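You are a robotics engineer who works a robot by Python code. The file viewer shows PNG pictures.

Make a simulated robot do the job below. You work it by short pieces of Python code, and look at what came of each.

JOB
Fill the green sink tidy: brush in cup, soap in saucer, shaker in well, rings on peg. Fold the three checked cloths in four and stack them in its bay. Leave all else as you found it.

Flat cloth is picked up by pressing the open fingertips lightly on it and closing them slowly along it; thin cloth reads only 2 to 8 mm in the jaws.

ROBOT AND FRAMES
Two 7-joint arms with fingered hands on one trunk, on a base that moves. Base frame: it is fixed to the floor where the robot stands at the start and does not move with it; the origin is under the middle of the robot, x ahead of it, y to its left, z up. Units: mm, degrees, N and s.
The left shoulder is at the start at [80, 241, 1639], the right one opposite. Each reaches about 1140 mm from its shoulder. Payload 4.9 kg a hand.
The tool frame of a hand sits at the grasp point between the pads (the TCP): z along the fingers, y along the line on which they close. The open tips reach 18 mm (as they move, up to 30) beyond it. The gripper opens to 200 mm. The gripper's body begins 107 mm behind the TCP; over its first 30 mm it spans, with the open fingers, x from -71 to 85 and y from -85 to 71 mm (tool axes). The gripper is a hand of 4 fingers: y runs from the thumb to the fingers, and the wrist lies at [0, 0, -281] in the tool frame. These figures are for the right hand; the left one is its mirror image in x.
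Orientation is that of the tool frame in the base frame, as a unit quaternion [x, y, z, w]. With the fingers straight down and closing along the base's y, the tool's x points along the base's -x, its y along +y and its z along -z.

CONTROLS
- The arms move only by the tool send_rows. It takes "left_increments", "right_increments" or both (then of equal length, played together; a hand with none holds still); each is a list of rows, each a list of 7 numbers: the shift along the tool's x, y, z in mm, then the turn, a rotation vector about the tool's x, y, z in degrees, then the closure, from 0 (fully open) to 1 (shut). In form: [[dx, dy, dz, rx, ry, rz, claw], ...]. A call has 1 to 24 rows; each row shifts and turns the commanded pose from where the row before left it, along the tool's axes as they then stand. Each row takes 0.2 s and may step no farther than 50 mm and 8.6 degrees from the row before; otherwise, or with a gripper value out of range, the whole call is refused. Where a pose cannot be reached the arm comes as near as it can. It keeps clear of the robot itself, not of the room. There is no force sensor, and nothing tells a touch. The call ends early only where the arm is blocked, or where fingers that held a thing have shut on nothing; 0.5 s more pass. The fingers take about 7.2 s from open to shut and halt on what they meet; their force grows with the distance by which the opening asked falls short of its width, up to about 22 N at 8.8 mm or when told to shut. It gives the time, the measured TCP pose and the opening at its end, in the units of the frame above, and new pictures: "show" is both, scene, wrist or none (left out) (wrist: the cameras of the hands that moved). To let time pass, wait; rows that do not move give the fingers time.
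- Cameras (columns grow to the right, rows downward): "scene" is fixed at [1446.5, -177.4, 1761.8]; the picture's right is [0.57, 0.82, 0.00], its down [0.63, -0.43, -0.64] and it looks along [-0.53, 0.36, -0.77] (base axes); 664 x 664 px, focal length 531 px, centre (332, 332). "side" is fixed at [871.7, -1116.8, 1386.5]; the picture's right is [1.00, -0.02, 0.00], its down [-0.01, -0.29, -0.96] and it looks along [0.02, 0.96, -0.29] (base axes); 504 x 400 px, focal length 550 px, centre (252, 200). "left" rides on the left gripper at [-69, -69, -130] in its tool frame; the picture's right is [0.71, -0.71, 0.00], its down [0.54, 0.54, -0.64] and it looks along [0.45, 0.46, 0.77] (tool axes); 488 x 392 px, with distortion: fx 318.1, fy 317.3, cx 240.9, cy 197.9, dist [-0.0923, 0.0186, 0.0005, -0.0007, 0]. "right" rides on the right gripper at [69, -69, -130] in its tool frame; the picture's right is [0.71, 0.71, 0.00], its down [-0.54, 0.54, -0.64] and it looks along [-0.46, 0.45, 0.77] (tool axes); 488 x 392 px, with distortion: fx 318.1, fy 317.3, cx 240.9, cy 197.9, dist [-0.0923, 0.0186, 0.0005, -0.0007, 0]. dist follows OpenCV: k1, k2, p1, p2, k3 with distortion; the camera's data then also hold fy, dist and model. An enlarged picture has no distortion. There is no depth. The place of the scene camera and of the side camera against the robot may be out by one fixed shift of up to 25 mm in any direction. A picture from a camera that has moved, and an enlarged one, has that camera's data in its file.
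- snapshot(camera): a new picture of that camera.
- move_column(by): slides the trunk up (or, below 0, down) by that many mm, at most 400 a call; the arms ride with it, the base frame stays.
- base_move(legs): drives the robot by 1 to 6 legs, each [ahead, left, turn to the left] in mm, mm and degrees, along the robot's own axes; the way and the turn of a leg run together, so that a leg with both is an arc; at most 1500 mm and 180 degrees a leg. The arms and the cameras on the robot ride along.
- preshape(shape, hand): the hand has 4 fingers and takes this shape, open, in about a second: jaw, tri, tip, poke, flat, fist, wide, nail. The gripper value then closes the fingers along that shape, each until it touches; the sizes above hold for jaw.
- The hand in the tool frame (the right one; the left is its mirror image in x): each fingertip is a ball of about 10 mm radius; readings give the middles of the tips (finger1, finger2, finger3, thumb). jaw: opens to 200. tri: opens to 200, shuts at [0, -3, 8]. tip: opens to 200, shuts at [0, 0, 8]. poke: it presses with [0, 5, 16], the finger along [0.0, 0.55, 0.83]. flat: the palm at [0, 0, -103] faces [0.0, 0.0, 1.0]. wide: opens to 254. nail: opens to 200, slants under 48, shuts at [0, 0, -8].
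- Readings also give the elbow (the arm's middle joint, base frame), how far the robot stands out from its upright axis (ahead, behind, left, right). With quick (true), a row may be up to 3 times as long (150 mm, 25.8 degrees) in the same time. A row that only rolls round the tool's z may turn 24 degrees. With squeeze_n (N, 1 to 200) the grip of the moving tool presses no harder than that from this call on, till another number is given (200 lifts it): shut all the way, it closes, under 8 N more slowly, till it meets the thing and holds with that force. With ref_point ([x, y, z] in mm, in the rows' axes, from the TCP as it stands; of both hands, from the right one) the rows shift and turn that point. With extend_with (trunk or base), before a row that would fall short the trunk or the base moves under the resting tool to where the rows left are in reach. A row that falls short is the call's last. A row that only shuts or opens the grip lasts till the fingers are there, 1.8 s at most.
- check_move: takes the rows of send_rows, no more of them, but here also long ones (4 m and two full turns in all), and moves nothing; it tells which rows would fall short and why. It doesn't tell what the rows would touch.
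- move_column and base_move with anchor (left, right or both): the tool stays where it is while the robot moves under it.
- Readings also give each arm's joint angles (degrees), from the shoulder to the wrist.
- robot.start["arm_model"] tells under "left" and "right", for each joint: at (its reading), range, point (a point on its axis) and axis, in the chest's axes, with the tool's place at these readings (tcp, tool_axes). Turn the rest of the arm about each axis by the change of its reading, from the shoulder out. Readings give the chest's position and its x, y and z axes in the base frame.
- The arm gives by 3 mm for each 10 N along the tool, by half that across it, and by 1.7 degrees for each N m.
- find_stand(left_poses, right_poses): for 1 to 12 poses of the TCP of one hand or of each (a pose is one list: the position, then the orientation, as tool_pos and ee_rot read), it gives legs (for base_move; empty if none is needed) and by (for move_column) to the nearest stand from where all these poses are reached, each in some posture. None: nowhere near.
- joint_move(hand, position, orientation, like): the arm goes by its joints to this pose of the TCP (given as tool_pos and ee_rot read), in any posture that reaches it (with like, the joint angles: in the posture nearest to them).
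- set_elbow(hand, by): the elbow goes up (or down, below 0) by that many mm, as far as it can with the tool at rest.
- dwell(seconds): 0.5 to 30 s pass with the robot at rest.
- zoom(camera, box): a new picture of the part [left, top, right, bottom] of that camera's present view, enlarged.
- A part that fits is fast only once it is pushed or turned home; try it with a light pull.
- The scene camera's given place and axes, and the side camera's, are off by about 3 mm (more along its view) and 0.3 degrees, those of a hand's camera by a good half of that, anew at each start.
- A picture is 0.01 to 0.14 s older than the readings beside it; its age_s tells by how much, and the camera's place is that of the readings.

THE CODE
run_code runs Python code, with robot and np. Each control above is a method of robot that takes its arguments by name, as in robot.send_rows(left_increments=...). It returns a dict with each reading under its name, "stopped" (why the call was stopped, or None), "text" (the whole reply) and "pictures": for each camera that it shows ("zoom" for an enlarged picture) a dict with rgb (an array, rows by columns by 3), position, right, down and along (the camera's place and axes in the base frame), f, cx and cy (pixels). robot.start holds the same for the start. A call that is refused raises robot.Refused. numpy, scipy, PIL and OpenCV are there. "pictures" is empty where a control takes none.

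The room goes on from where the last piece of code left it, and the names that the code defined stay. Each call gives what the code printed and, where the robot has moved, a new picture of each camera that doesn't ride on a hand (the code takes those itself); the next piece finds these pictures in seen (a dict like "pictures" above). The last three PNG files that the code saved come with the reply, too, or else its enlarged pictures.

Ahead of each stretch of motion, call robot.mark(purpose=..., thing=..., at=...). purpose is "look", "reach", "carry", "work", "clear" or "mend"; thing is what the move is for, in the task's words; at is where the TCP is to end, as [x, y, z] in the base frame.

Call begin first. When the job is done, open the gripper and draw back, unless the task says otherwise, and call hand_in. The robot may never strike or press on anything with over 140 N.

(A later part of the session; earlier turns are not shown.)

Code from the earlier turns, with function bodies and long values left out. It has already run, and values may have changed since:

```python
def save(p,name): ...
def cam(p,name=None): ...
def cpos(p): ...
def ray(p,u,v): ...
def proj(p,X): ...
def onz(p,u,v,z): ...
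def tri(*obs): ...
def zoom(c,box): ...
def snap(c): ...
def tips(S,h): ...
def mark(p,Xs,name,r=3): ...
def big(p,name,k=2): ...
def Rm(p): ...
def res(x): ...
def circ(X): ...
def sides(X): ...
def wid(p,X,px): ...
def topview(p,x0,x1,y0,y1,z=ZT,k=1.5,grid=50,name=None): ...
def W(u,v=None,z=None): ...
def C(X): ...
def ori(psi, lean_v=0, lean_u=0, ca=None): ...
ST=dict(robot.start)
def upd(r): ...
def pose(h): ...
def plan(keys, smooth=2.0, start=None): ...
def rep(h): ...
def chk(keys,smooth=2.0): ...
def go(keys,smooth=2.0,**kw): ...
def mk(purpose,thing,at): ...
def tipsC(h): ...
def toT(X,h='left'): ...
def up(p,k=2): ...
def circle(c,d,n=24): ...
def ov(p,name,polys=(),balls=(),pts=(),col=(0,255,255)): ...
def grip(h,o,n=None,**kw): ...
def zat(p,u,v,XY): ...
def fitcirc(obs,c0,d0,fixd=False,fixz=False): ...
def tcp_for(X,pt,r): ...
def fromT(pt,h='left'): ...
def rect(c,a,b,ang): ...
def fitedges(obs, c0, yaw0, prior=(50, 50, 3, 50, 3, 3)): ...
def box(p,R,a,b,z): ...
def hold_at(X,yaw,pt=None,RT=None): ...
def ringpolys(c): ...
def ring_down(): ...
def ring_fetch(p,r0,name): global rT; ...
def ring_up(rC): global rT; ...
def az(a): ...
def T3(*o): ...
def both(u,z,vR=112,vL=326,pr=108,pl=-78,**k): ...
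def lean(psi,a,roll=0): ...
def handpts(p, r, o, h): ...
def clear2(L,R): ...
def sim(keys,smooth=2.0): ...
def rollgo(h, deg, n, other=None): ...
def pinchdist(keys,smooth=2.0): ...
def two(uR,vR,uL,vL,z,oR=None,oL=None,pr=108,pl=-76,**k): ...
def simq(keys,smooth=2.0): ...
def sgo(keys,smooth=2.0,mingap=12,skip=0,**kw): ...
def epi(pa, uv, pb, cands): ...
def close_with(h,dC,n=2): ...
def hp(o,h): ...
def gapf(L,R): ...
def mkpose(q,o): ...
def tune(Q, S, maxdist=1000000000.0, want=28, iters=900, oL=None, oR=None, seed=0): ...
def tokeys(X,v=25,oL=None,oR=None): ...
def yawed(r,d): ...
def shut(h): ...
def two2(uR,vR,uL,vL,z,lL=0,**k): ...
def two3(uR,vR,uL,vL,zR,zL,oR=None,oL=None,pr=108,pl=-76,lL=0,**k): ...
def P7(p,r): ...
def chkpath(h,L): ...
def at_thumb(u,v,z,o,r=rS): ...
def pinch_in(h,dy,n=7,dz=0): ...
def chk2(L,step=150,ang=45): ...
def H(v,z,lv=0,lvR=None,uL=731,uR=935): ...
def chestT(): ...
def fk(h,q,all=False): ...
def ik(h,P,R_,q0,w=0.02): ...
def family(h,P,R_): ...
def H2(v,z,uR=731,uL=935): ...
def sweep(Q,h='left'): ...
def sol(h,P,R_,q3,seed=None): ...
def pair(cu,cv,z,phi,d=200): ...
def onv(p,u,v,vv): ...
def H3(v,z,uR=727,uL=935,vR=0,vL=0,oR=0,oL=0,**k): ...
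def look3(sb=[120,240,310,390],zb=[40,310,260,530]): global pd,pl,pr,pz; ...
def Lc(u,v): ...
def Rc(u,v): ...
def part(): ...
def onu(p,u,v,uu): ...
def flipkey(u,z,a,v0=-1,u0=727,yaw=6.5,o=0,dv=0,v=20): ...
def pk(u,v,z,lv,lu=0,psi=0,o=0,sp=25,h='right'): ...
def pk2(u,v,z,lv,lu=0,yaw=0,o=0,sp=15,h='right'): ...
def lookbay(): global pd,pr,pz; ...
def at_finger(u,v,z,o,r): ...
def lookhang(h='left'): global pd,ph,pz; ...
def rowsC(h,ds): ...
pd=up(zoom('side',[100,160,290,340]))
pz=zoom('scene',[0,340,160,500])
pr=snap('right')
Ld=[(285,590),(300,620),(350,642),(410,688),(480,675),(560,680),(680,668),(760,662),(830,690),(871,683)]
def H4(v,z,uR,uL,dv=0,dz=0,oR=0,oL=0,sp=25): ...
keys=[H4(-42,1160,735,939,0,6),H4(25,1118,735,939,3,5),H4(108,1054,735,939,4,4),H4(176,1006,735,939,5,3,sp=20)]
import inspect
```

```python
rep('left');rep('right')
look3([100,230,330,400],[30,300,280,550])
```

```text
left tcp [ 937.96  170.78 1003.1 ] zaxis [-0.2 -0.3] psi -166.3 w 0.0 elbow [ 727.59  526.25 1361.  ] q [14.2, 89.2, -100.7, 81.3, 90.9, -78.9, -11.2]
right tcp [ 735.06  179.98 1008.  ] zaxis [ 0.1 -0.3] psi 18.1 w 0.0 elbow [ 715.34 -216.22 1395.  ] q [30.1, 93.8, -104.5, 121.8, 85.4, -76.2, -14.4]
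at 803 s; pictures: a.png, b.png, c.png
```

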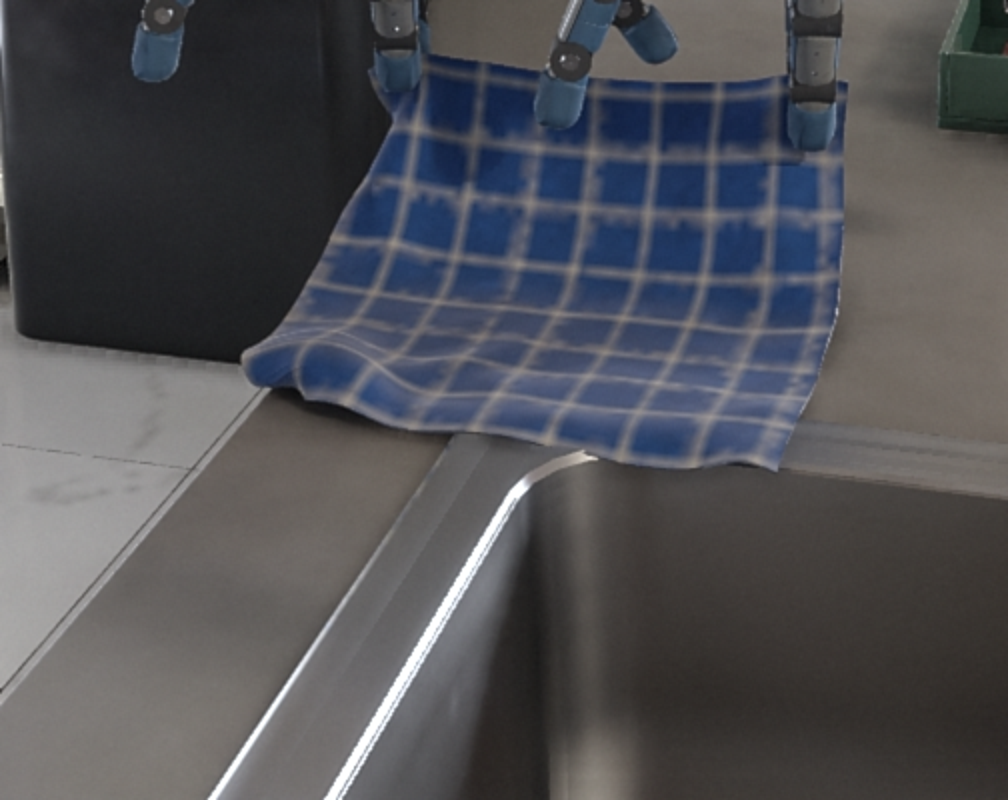

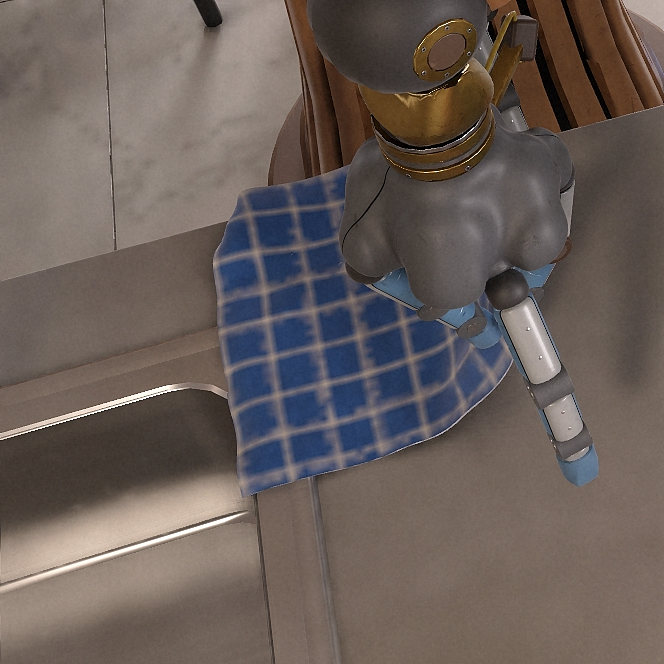

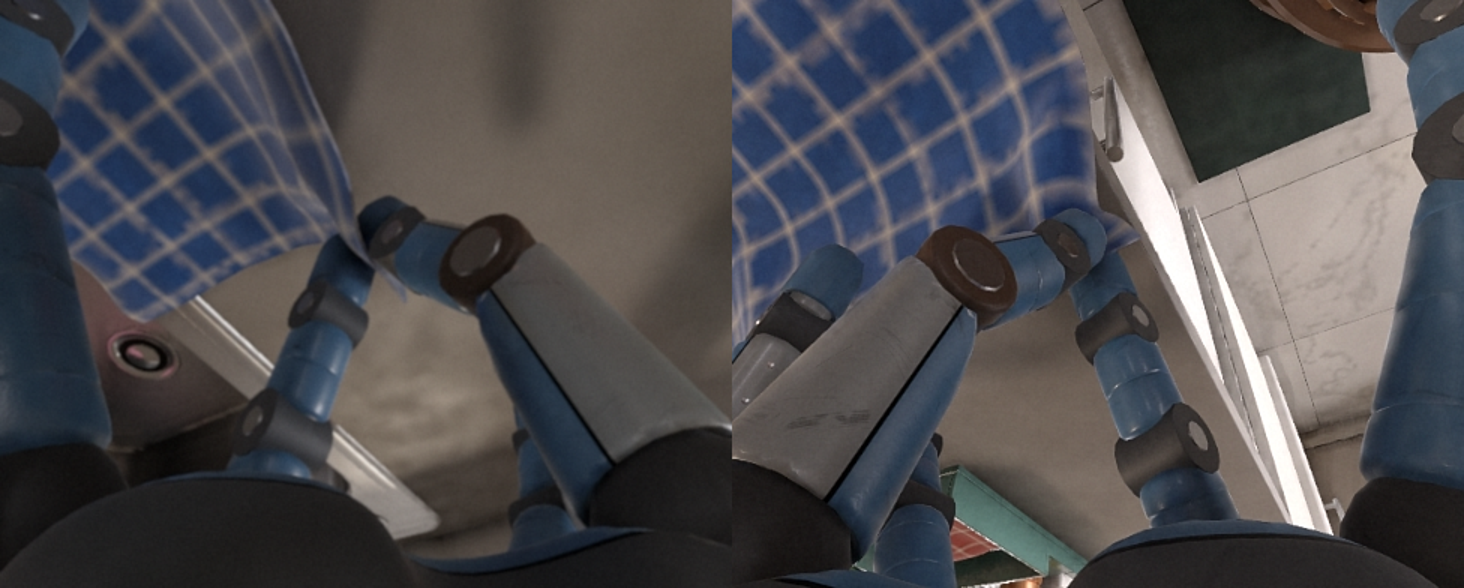

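```python
pd=up(zoom('side',[145,290,229,340]));save(pd,'a.png');pz=zoom('scene',[95,355,175,435]);save(pz,'b.png');print(pd['rgb'].shape)
```

```text
(800, 1008, 3)
at 806 s; pictures: a.png, b.png
```

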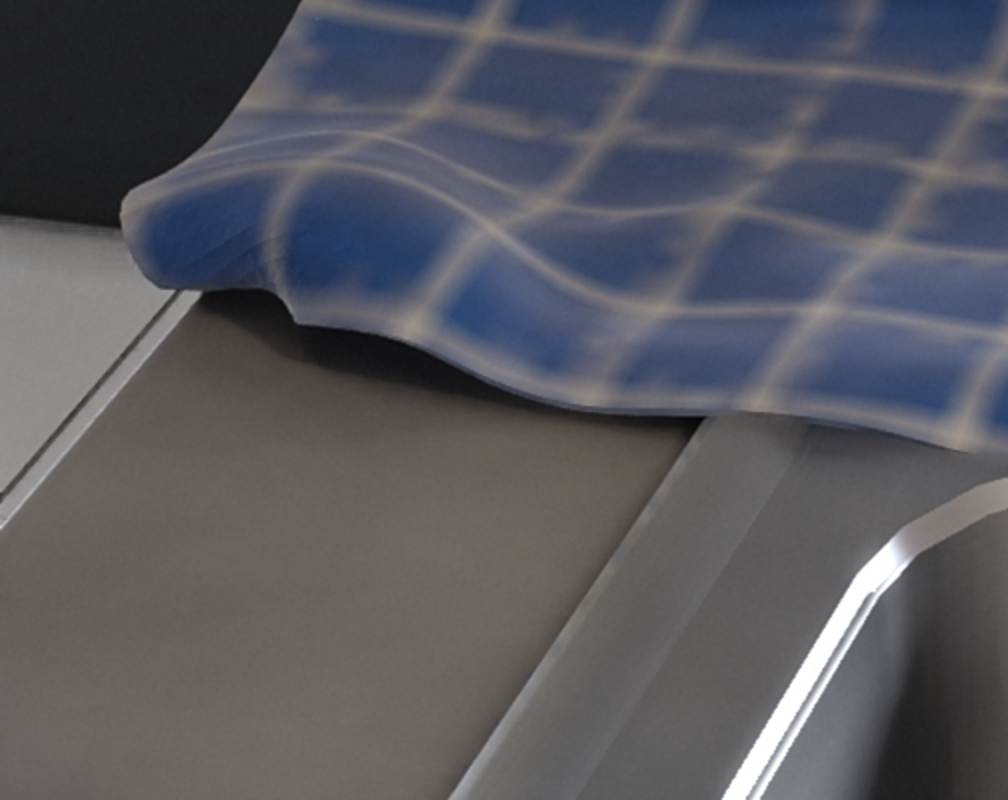

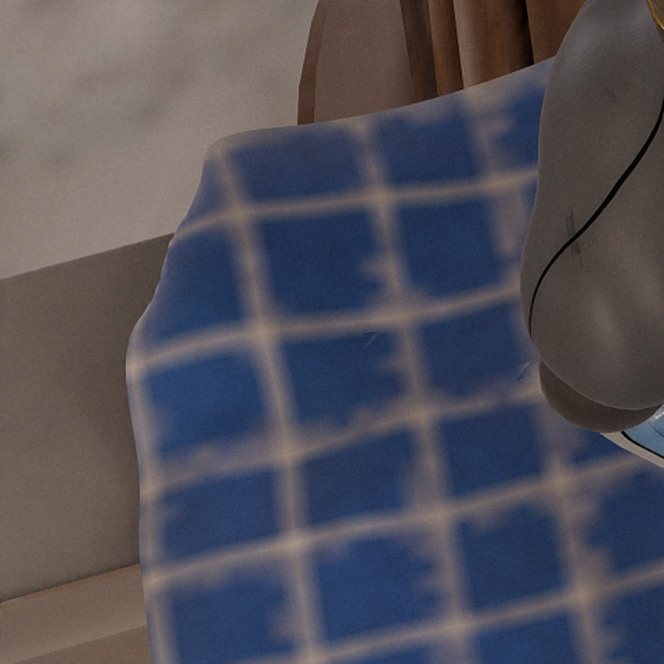

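```python
mk('mend','blue cloth',W(712,40,1116))
sgo([H4(108,1058,722,925,dv=4,dz=2),H4(40,1116,712,915,dv=4,dz=2)])
look3([100,190,330,372],[30,300,280,550])
```

```text
gap [41, 41, 41, 40, 40, 40, 40, 40, 40, 40] lowest [989. 993.]
rows 10 t 808.5
left tcp [ 916.12   35.52 1113.4 ] zaxis [0.  0.4] psi -165.8 w 0.0 elbow [ 733.14  412.82 1414.  ] q [-0.2, 95.6, -95.2, 72.3, 96.7, -86.8, -5.6]
right tcp [ 712.35   43.76 1117.9 ] zaxis [-0.1  0.2] psi 17.6 w 0.0 elbow [ 614.49 -349.88 1471.  ] q [52.2, 102.7, -92.6, 133.5, 97.5, -79.4, -25.3]
at 810 s; pictures: scene, side, a.png, b.png, c.png
```

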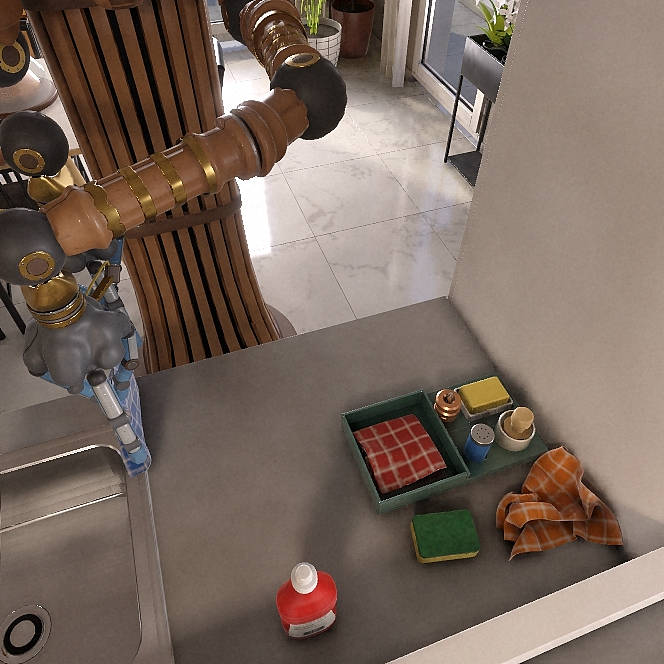

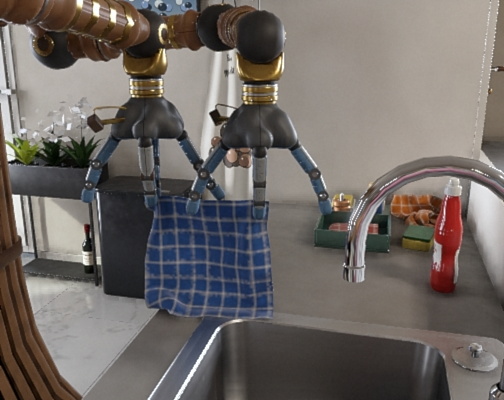

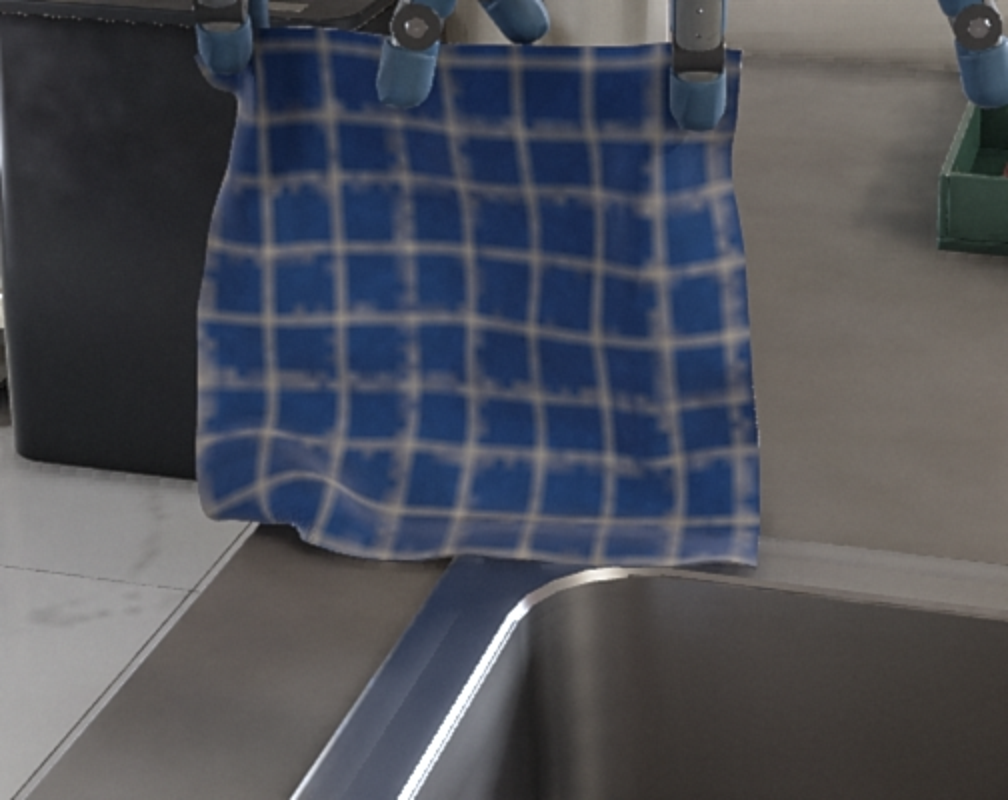

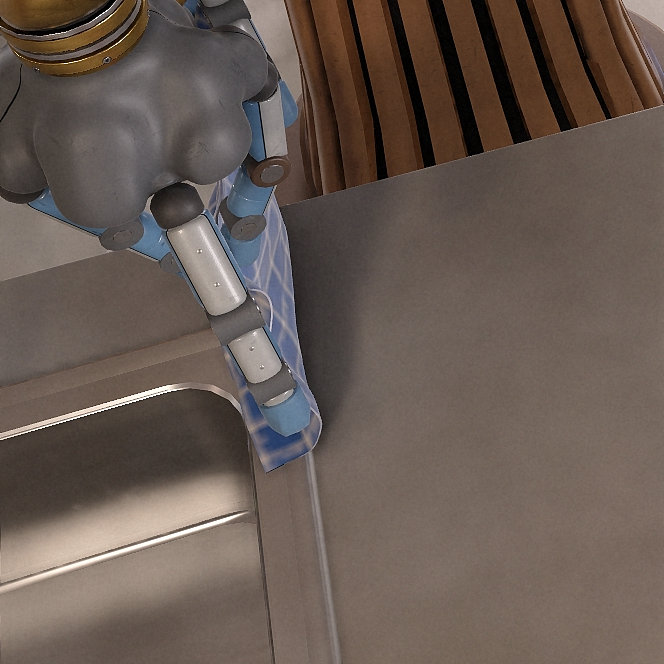

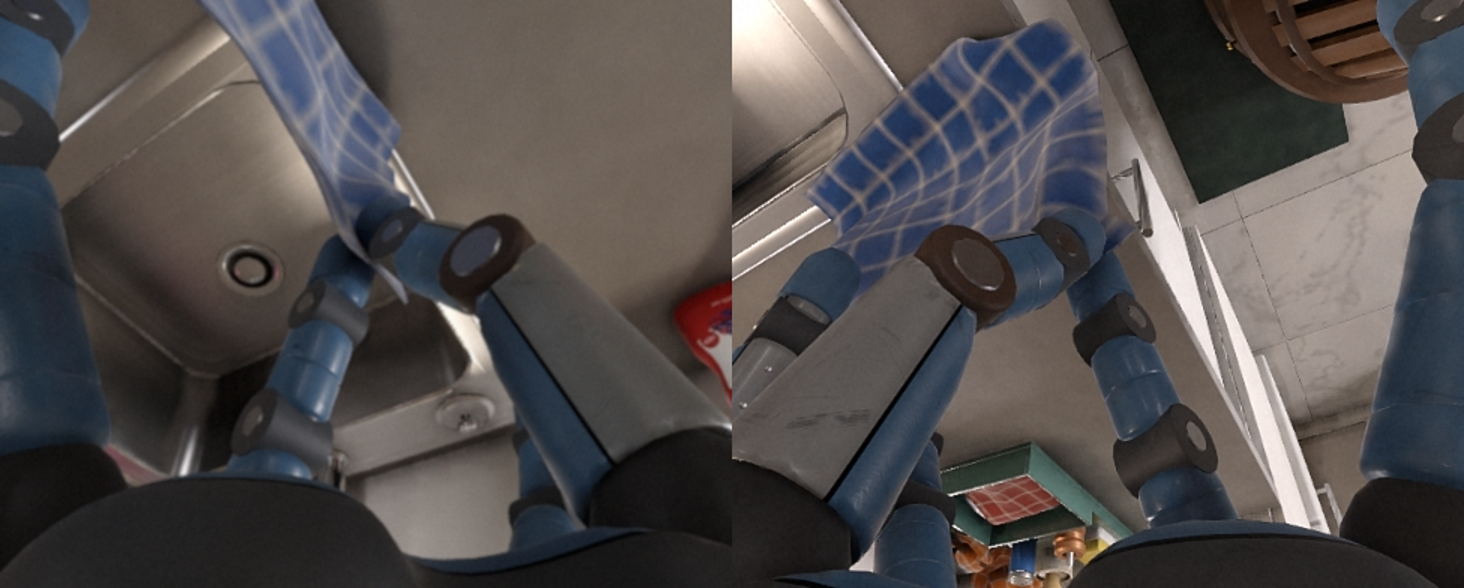

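```python
mk('mend','blue cloth',W(712,-16,1180))
sgo([H4(5,1150,710,913,dv=3,dz=3),H4(-22,1176,712,915,dv=2,dz=4)])
look3([100,160,330,342],[30,300,280,550])
```

```text
gap [40, 39, 39, 38, 37, 37] lowest [1099. 1104.]
rows 6 t 811.6
left tcp [ 914.96  -23.9  1172.1 ] zaxis [ 0.1 -0.4] psi -165.8 w 0.0 elbow [ 723.22  353.22 1438.  ] q [-8.0, 98.3, -92.6, 62.8, 98.5, -90.9, -7.0]
right tcp [ 712.21  -18.7  1179.7 ] zaxis [-0.3 -0.3] psi 18.1 w 0.0 elbow [ 550.45 -392.92 1503.  ] q [62.3, 106.0, -84.6, 133.5, 105.3, -83.3, -35.2]
at 813 s; pictures: scene, side, a.png, b.png, c.png
```

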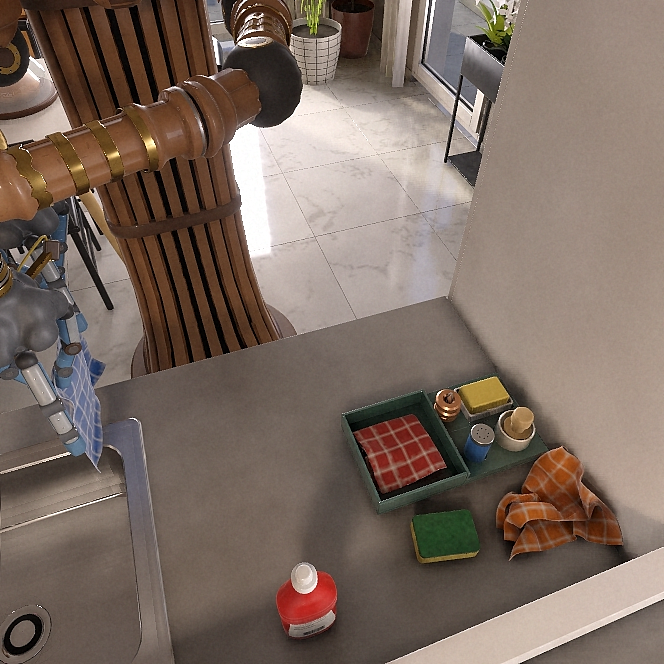

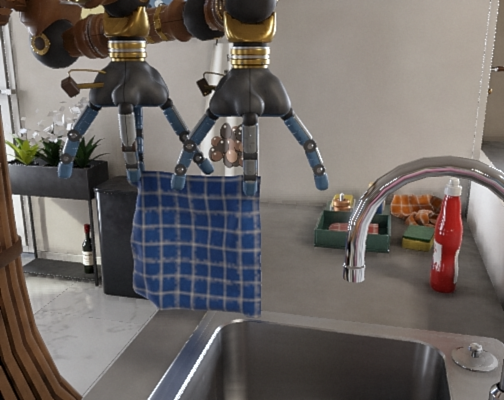

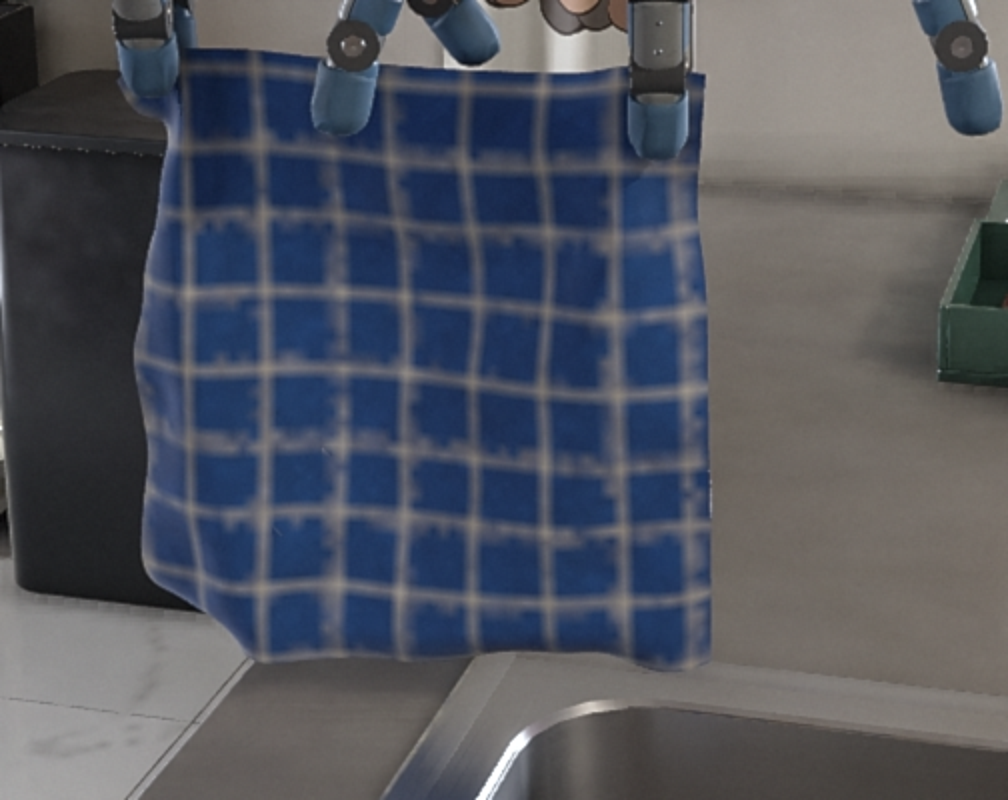

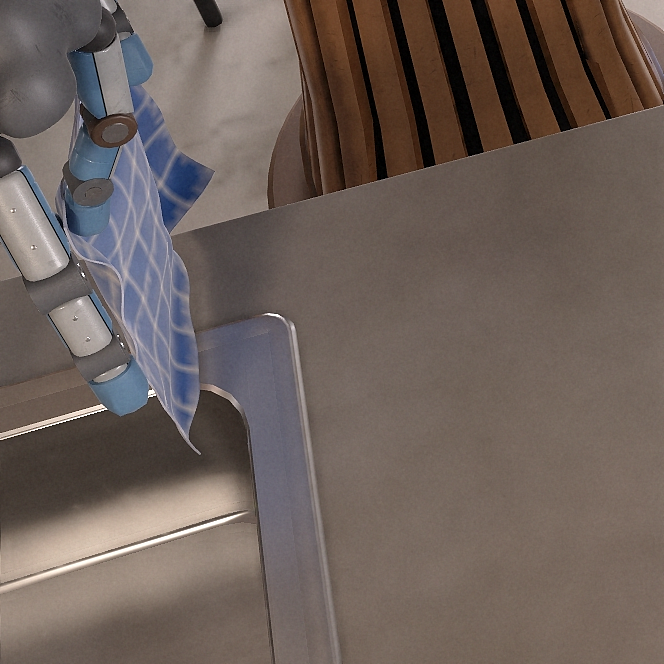

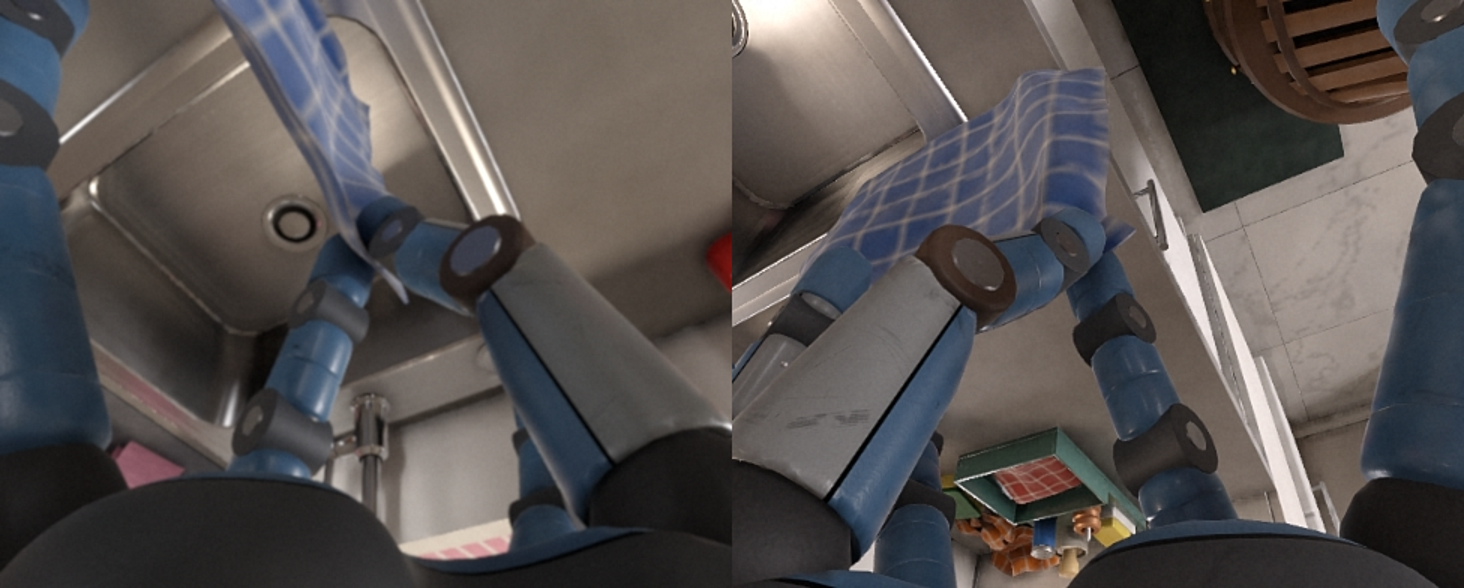

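```python
mk('work','blue cloth',W(736,70,1085))
sgo([H4(-42,1162,710,914,dv=2,dz=3,sp=20),H4(15,1124,710,914,dv=3,dz=3,sp=20),H4(66,1088,730,934,dv=4,dz=3,sp=18)])
look3([100,190,330,372],[30,300,280,550])
```

```text
gap [38, 37, 37, 38, 38, 39, 39, 40, 40, 40, 40] lowest [1067. 1073.]
rows 11 t 815.8
left tcp [ 934.16   62.09 1085.3 ] zaxis [0.1 0.3] psi -166.1 w 0.0 elbow [ 735.5   431.05 1398.  ] q [2.1, 93.6, -96.1, 72.0, 95.1, -85.2, -8.6]
right tcp [ 730.11   69.02 1091.3 ] zaxis [0.2 0.3] psi 18.0 w 0.0 elbow [ 641.   -325.18 1454.  ] q [47.3, 100.8, -96.1, 130.2, 94.2, -78.3, -24.2]
at 817 s; pictures: scene, side, a.png, b.png, c.png
```

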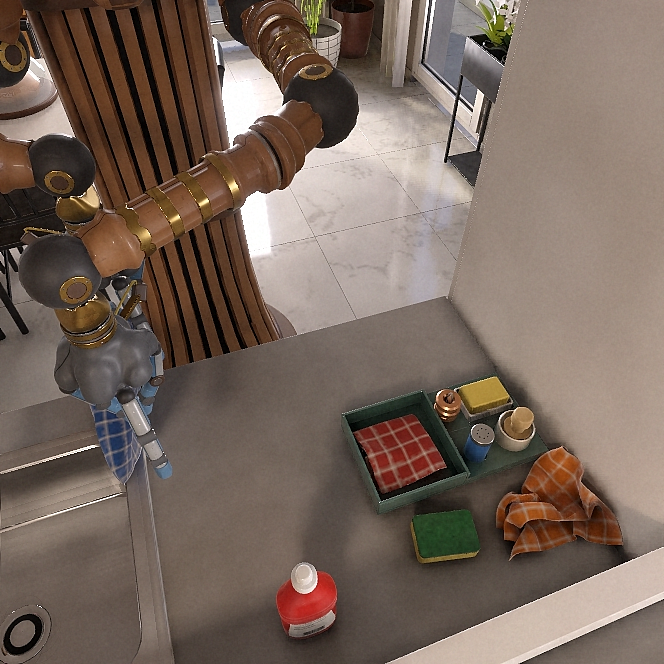

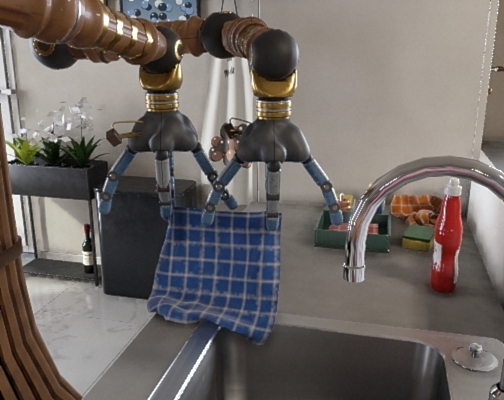

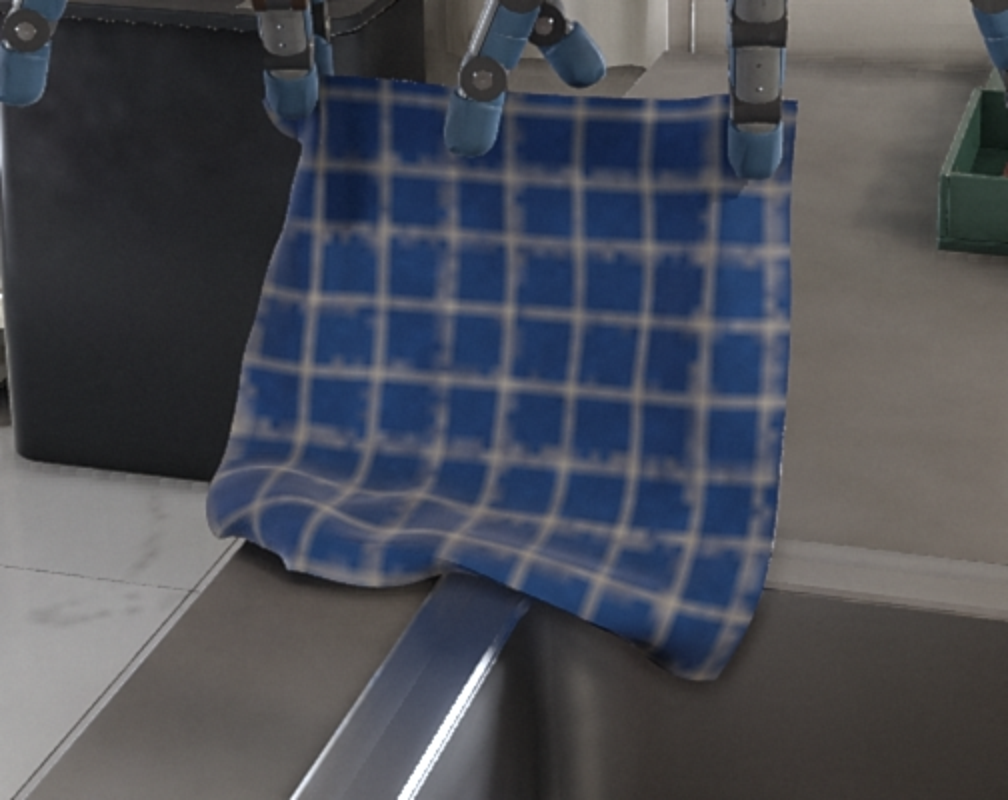

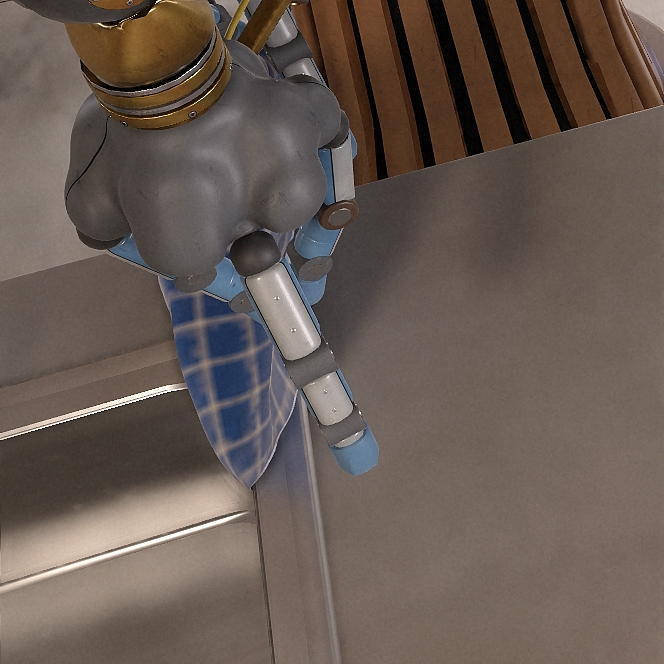

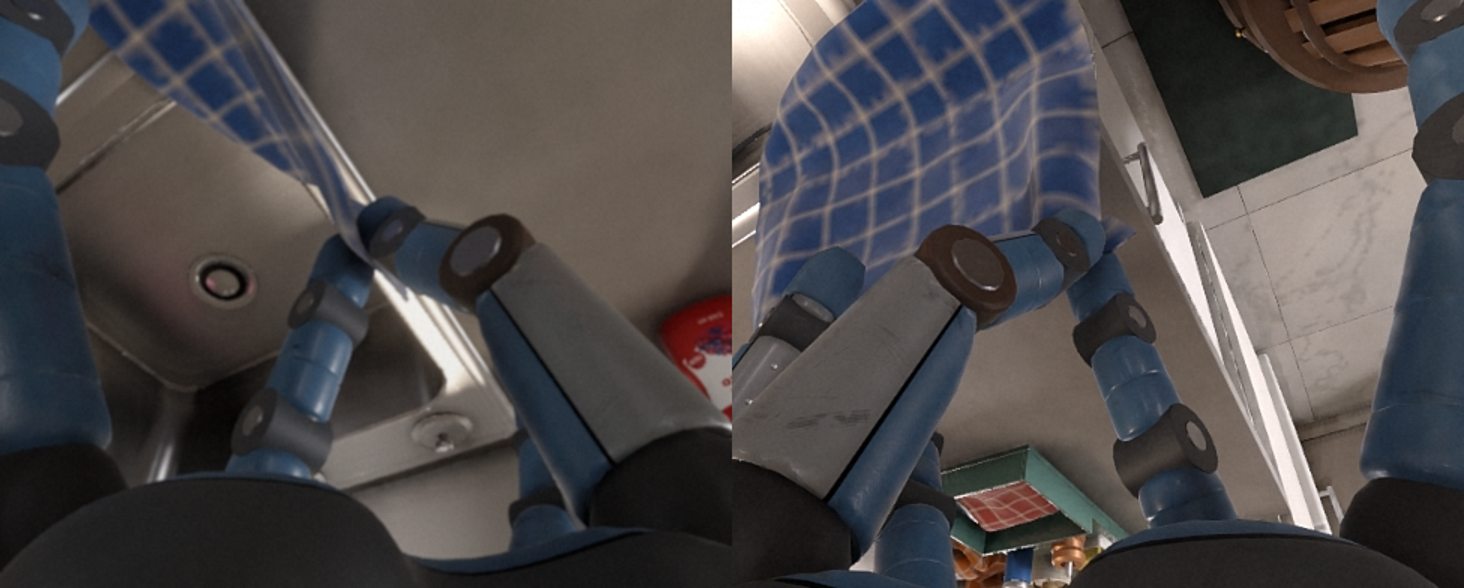

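```python
mk('mend','blue cloth',W(682,76,1088))
sgo([H4(76,1086,682,886,dv=6,dz=3,sp=14)])
look3([90,190,320,372],[30,300,280,550])
```

```text
gap [40, 41, 41, 40, 40, 40] lowest [1065. 1071.]
rows 6 t 818.8
left tcp [ 885.93   70.91 1083.1 ] zaxis [-0.3 -0.2] psi -166.1 w 0.0 elbow [ 734.49  461.84 1400.  ] q [6.0, 93.7, -95.8, 82.9, 94.6, -84.4, -1.6]
right tcp [ 682.17   82.57 1089.  ] zaxis [ 0.1 -0.2] psi 18.0 w 0.0 elbow [ 648.14 -317.05 1455.  ] q [46.0, 100.8, -96.2, 136.5, 92.9, -78.3, -16.5]
at 820 s; pictures: scene, side, a.png, b.png, c.png
```

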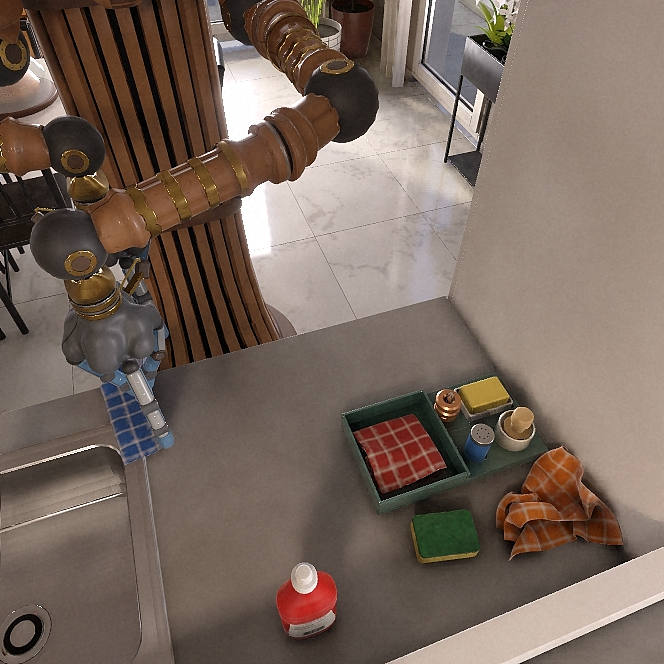

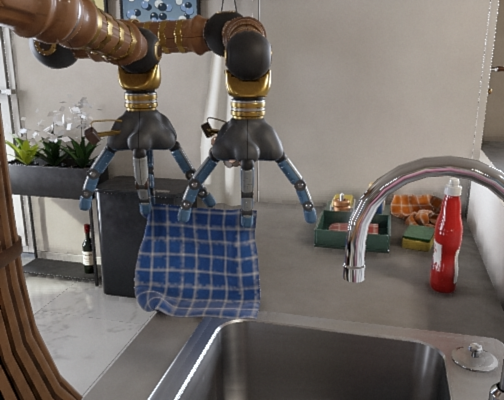

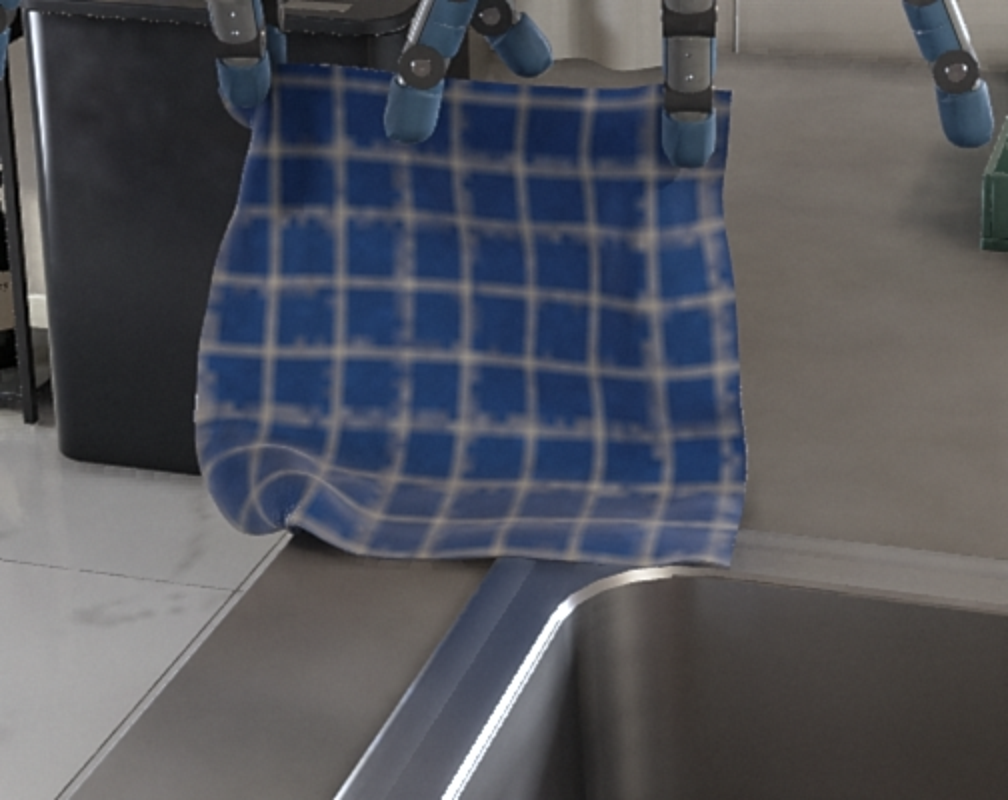

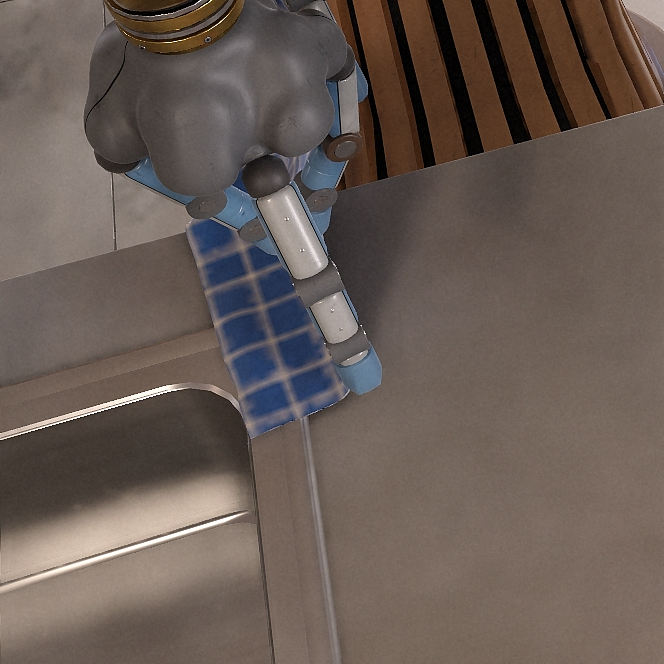

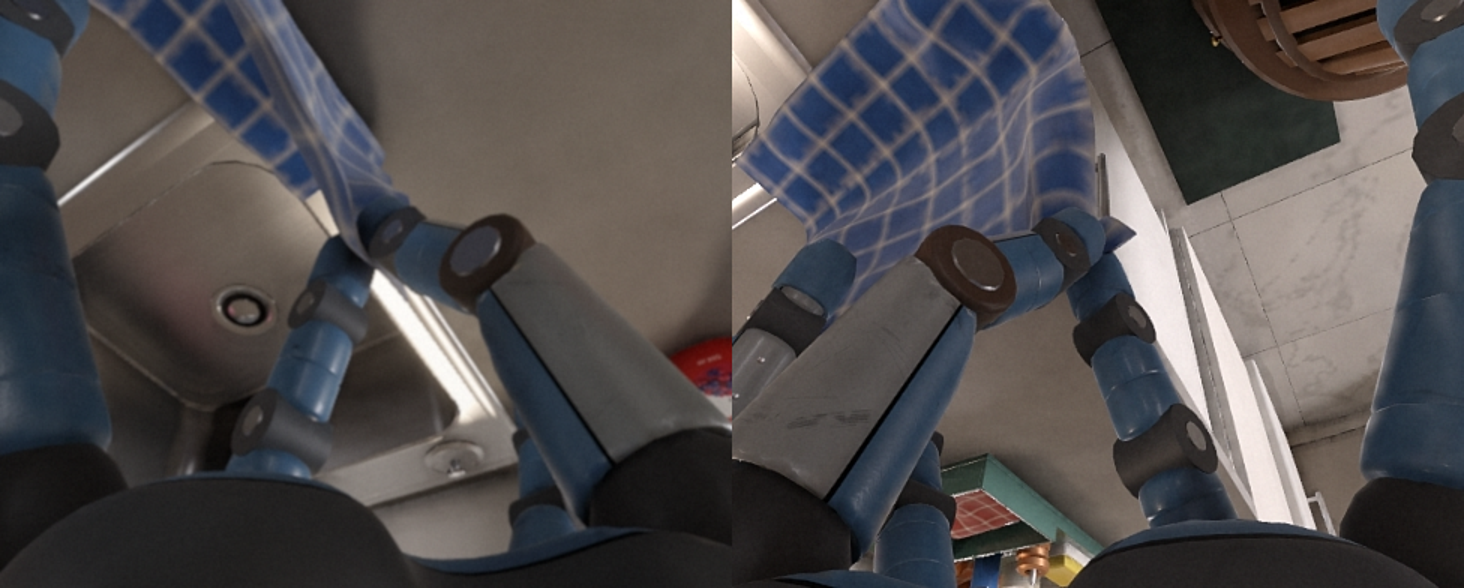

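```python
print([j['range'] for j in robot.start['arm_model']['right']['joints']] if 'joints' in robot.start['arm_model']['right'] else robot.start['arm_model']['right'])
mk('mend','blue cloth',W(648,98,1068))
sgo([H4(92,1066,648,852,dv=6,dz=3,sp=12)])
look3([80,200,310,382],[30,300,280,550])
```

```text
{'at': [31.1, 36.72, -58.99, 99.37, 34.52, -115.6, -51.3], 'range': [[-107.0, 107.0], [-66.0, 124.0], [-147.0, 147.0], [2.0, 147.0], [-164.0, 164.0], [-115.0, 115.0], [-172.0, 172.0]], 'point': [[72.0, -241.6, 110.7], [72.5, -241.6, 0.4], [141.7, -283.0, -106.8], [336.0, -358.0, -344.2], [454.9, -292.6, -316.9], [651.5, -134.4, -194.0], [652.1, -134.4, -264.0]], 'axis': [[0.0046, 0.0004, -1.0], [-0.5166, -0.8562, -0.0027], [0.5156, -0.3086, -0.7993], [0.3198, -0.7962, 0.5136], [0.7003, 0.5638, 0.4379], [0.6251, -0.7805, 0.0051], [0.0082, 0.0, -1.0]], 'slides': [False, False, False, False, False, False, False], 'tcp': [653.8, -134.4, -474.7], 'tool_axes': [[-1.0, 0.0001, -0.0082], [0.0001, 1.0, 0.0], [0.0082, 0.0, -1.0]]}
gap [41, 41, 40, 40, 40, 40] lowest [1045. 1051.]
rows 6 t 821.8
left tcp [ 851.81   86.2  1063.1 ] zaxis [0.  0.4] psi -166.1 w 0.0 elbow [ 733.89  483.42 1396.  ] q [8.8, 93.4, -97.4, 90.6, 93.2, -82.8, 3.4]
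right tcp [ 647.79   97.69 1069.3 ] zaxis [ 0.1 -0.2] psi 18.0 w 0.0 elbow [ 662.68 -301.77 1441.  ] q [43.2, 99.3, -98.4, 140.3, 89.4, -77.9, -9.6]
at 823 s; pictures: scene, side, a.png, b.png, c.png
```

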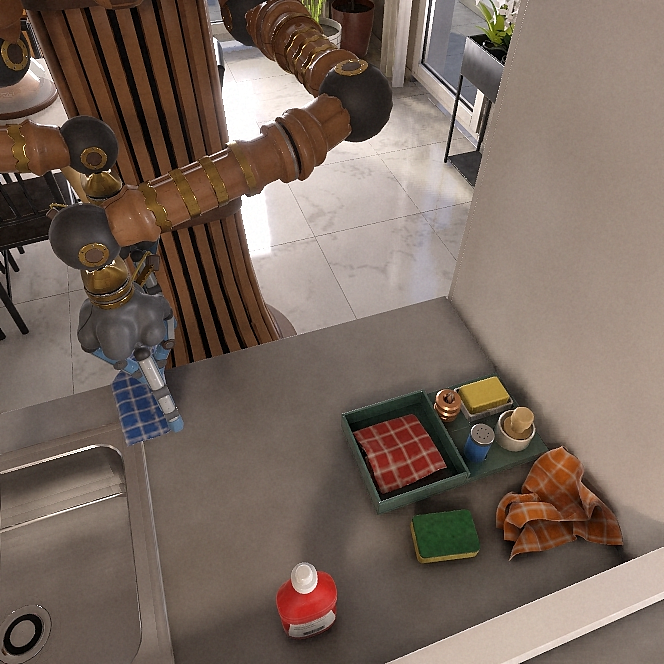

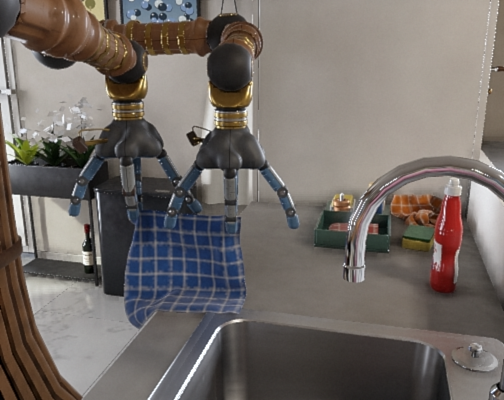

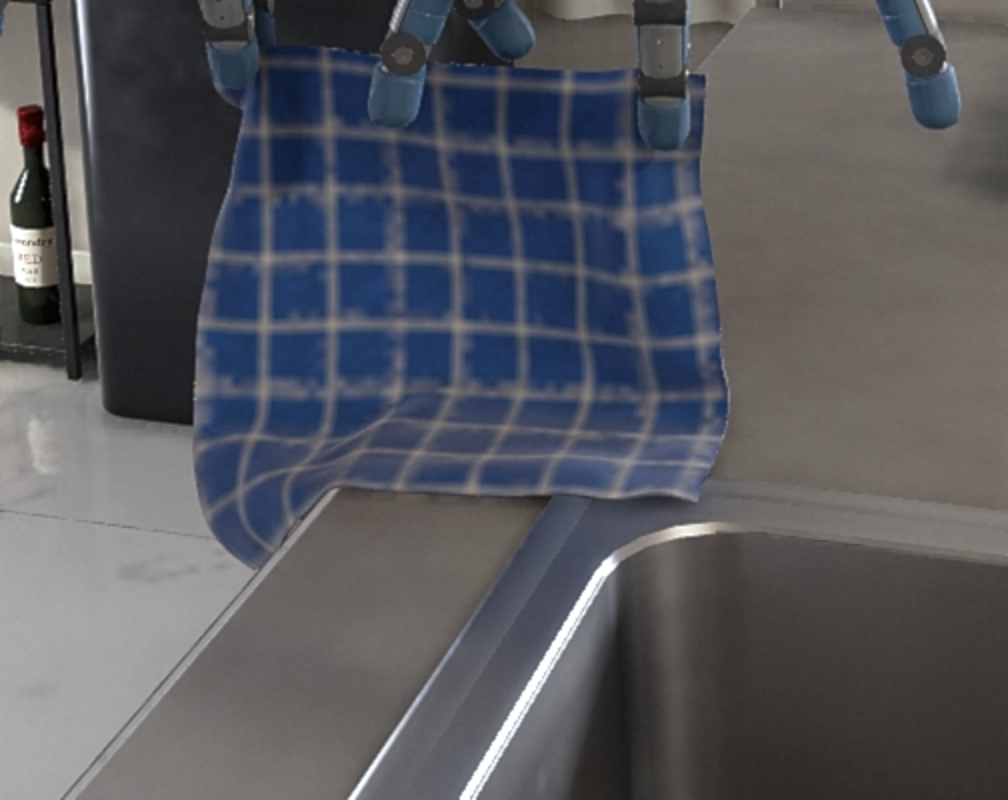

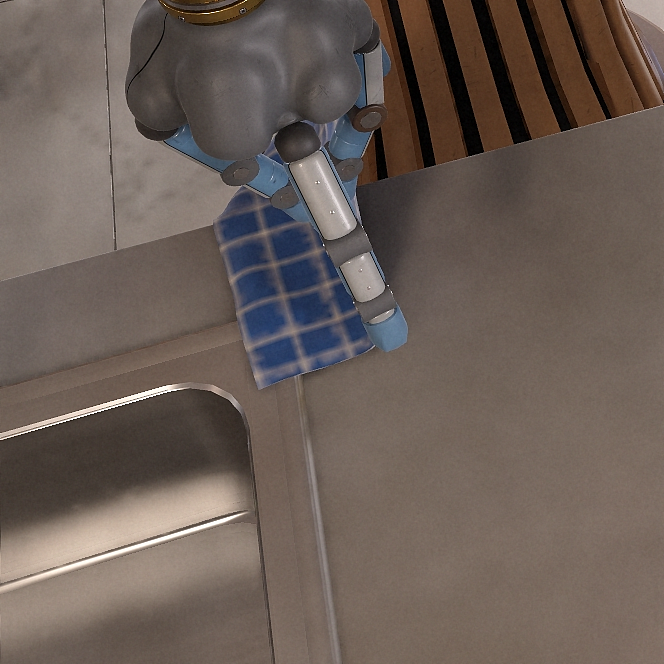

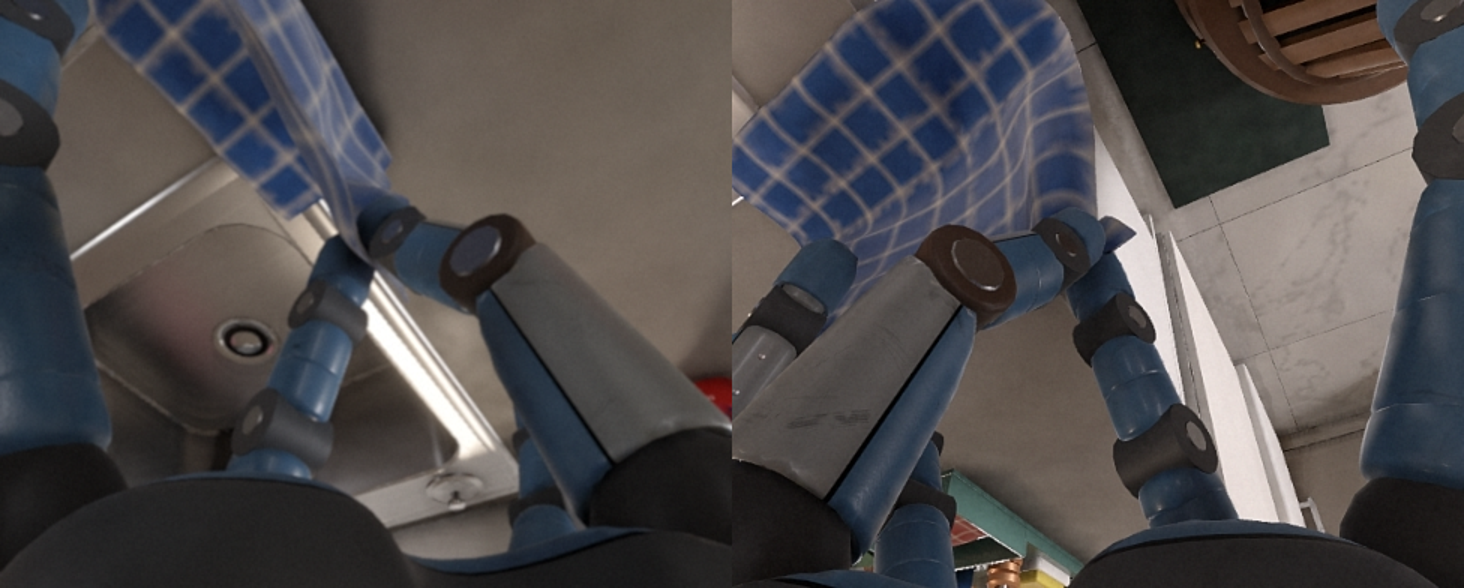

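```python
mk('work','blue cloth',W(740,90,1068))
sgo([H4(86,1064,740,944,dv=2,dz=3,sp=13)])
look3([100,200,330,382],[30,300,280,550])
```

```text
gap [40, 40, 40, 41, 40, 39, 38, 38, 37, 37] lowest [1043. 1049.]
rows 10 t 825.7
left tcp [ 943.54   83.86 1060.5 ] zaxis [ 0.2 -0.3] psi -165.6 w 0.0 elbow [ 735.93  448.76 1386.  ] q [4.3, 92.0, -97.2, 72.8, 93.9, -83.2, -9.4]
right tcp [ 740.49   88.26 1067.  ] zaxis [0.2 0.3] psi 18.1 w 0.0 elbow [ 659.86 -306.67 1438.  ] q [43.9, 98.9, -99.1, 127.8, 91.3, -77.3, -23.1]
at 827 s; pictures: scene, side, a.png, b.png, c.png
```

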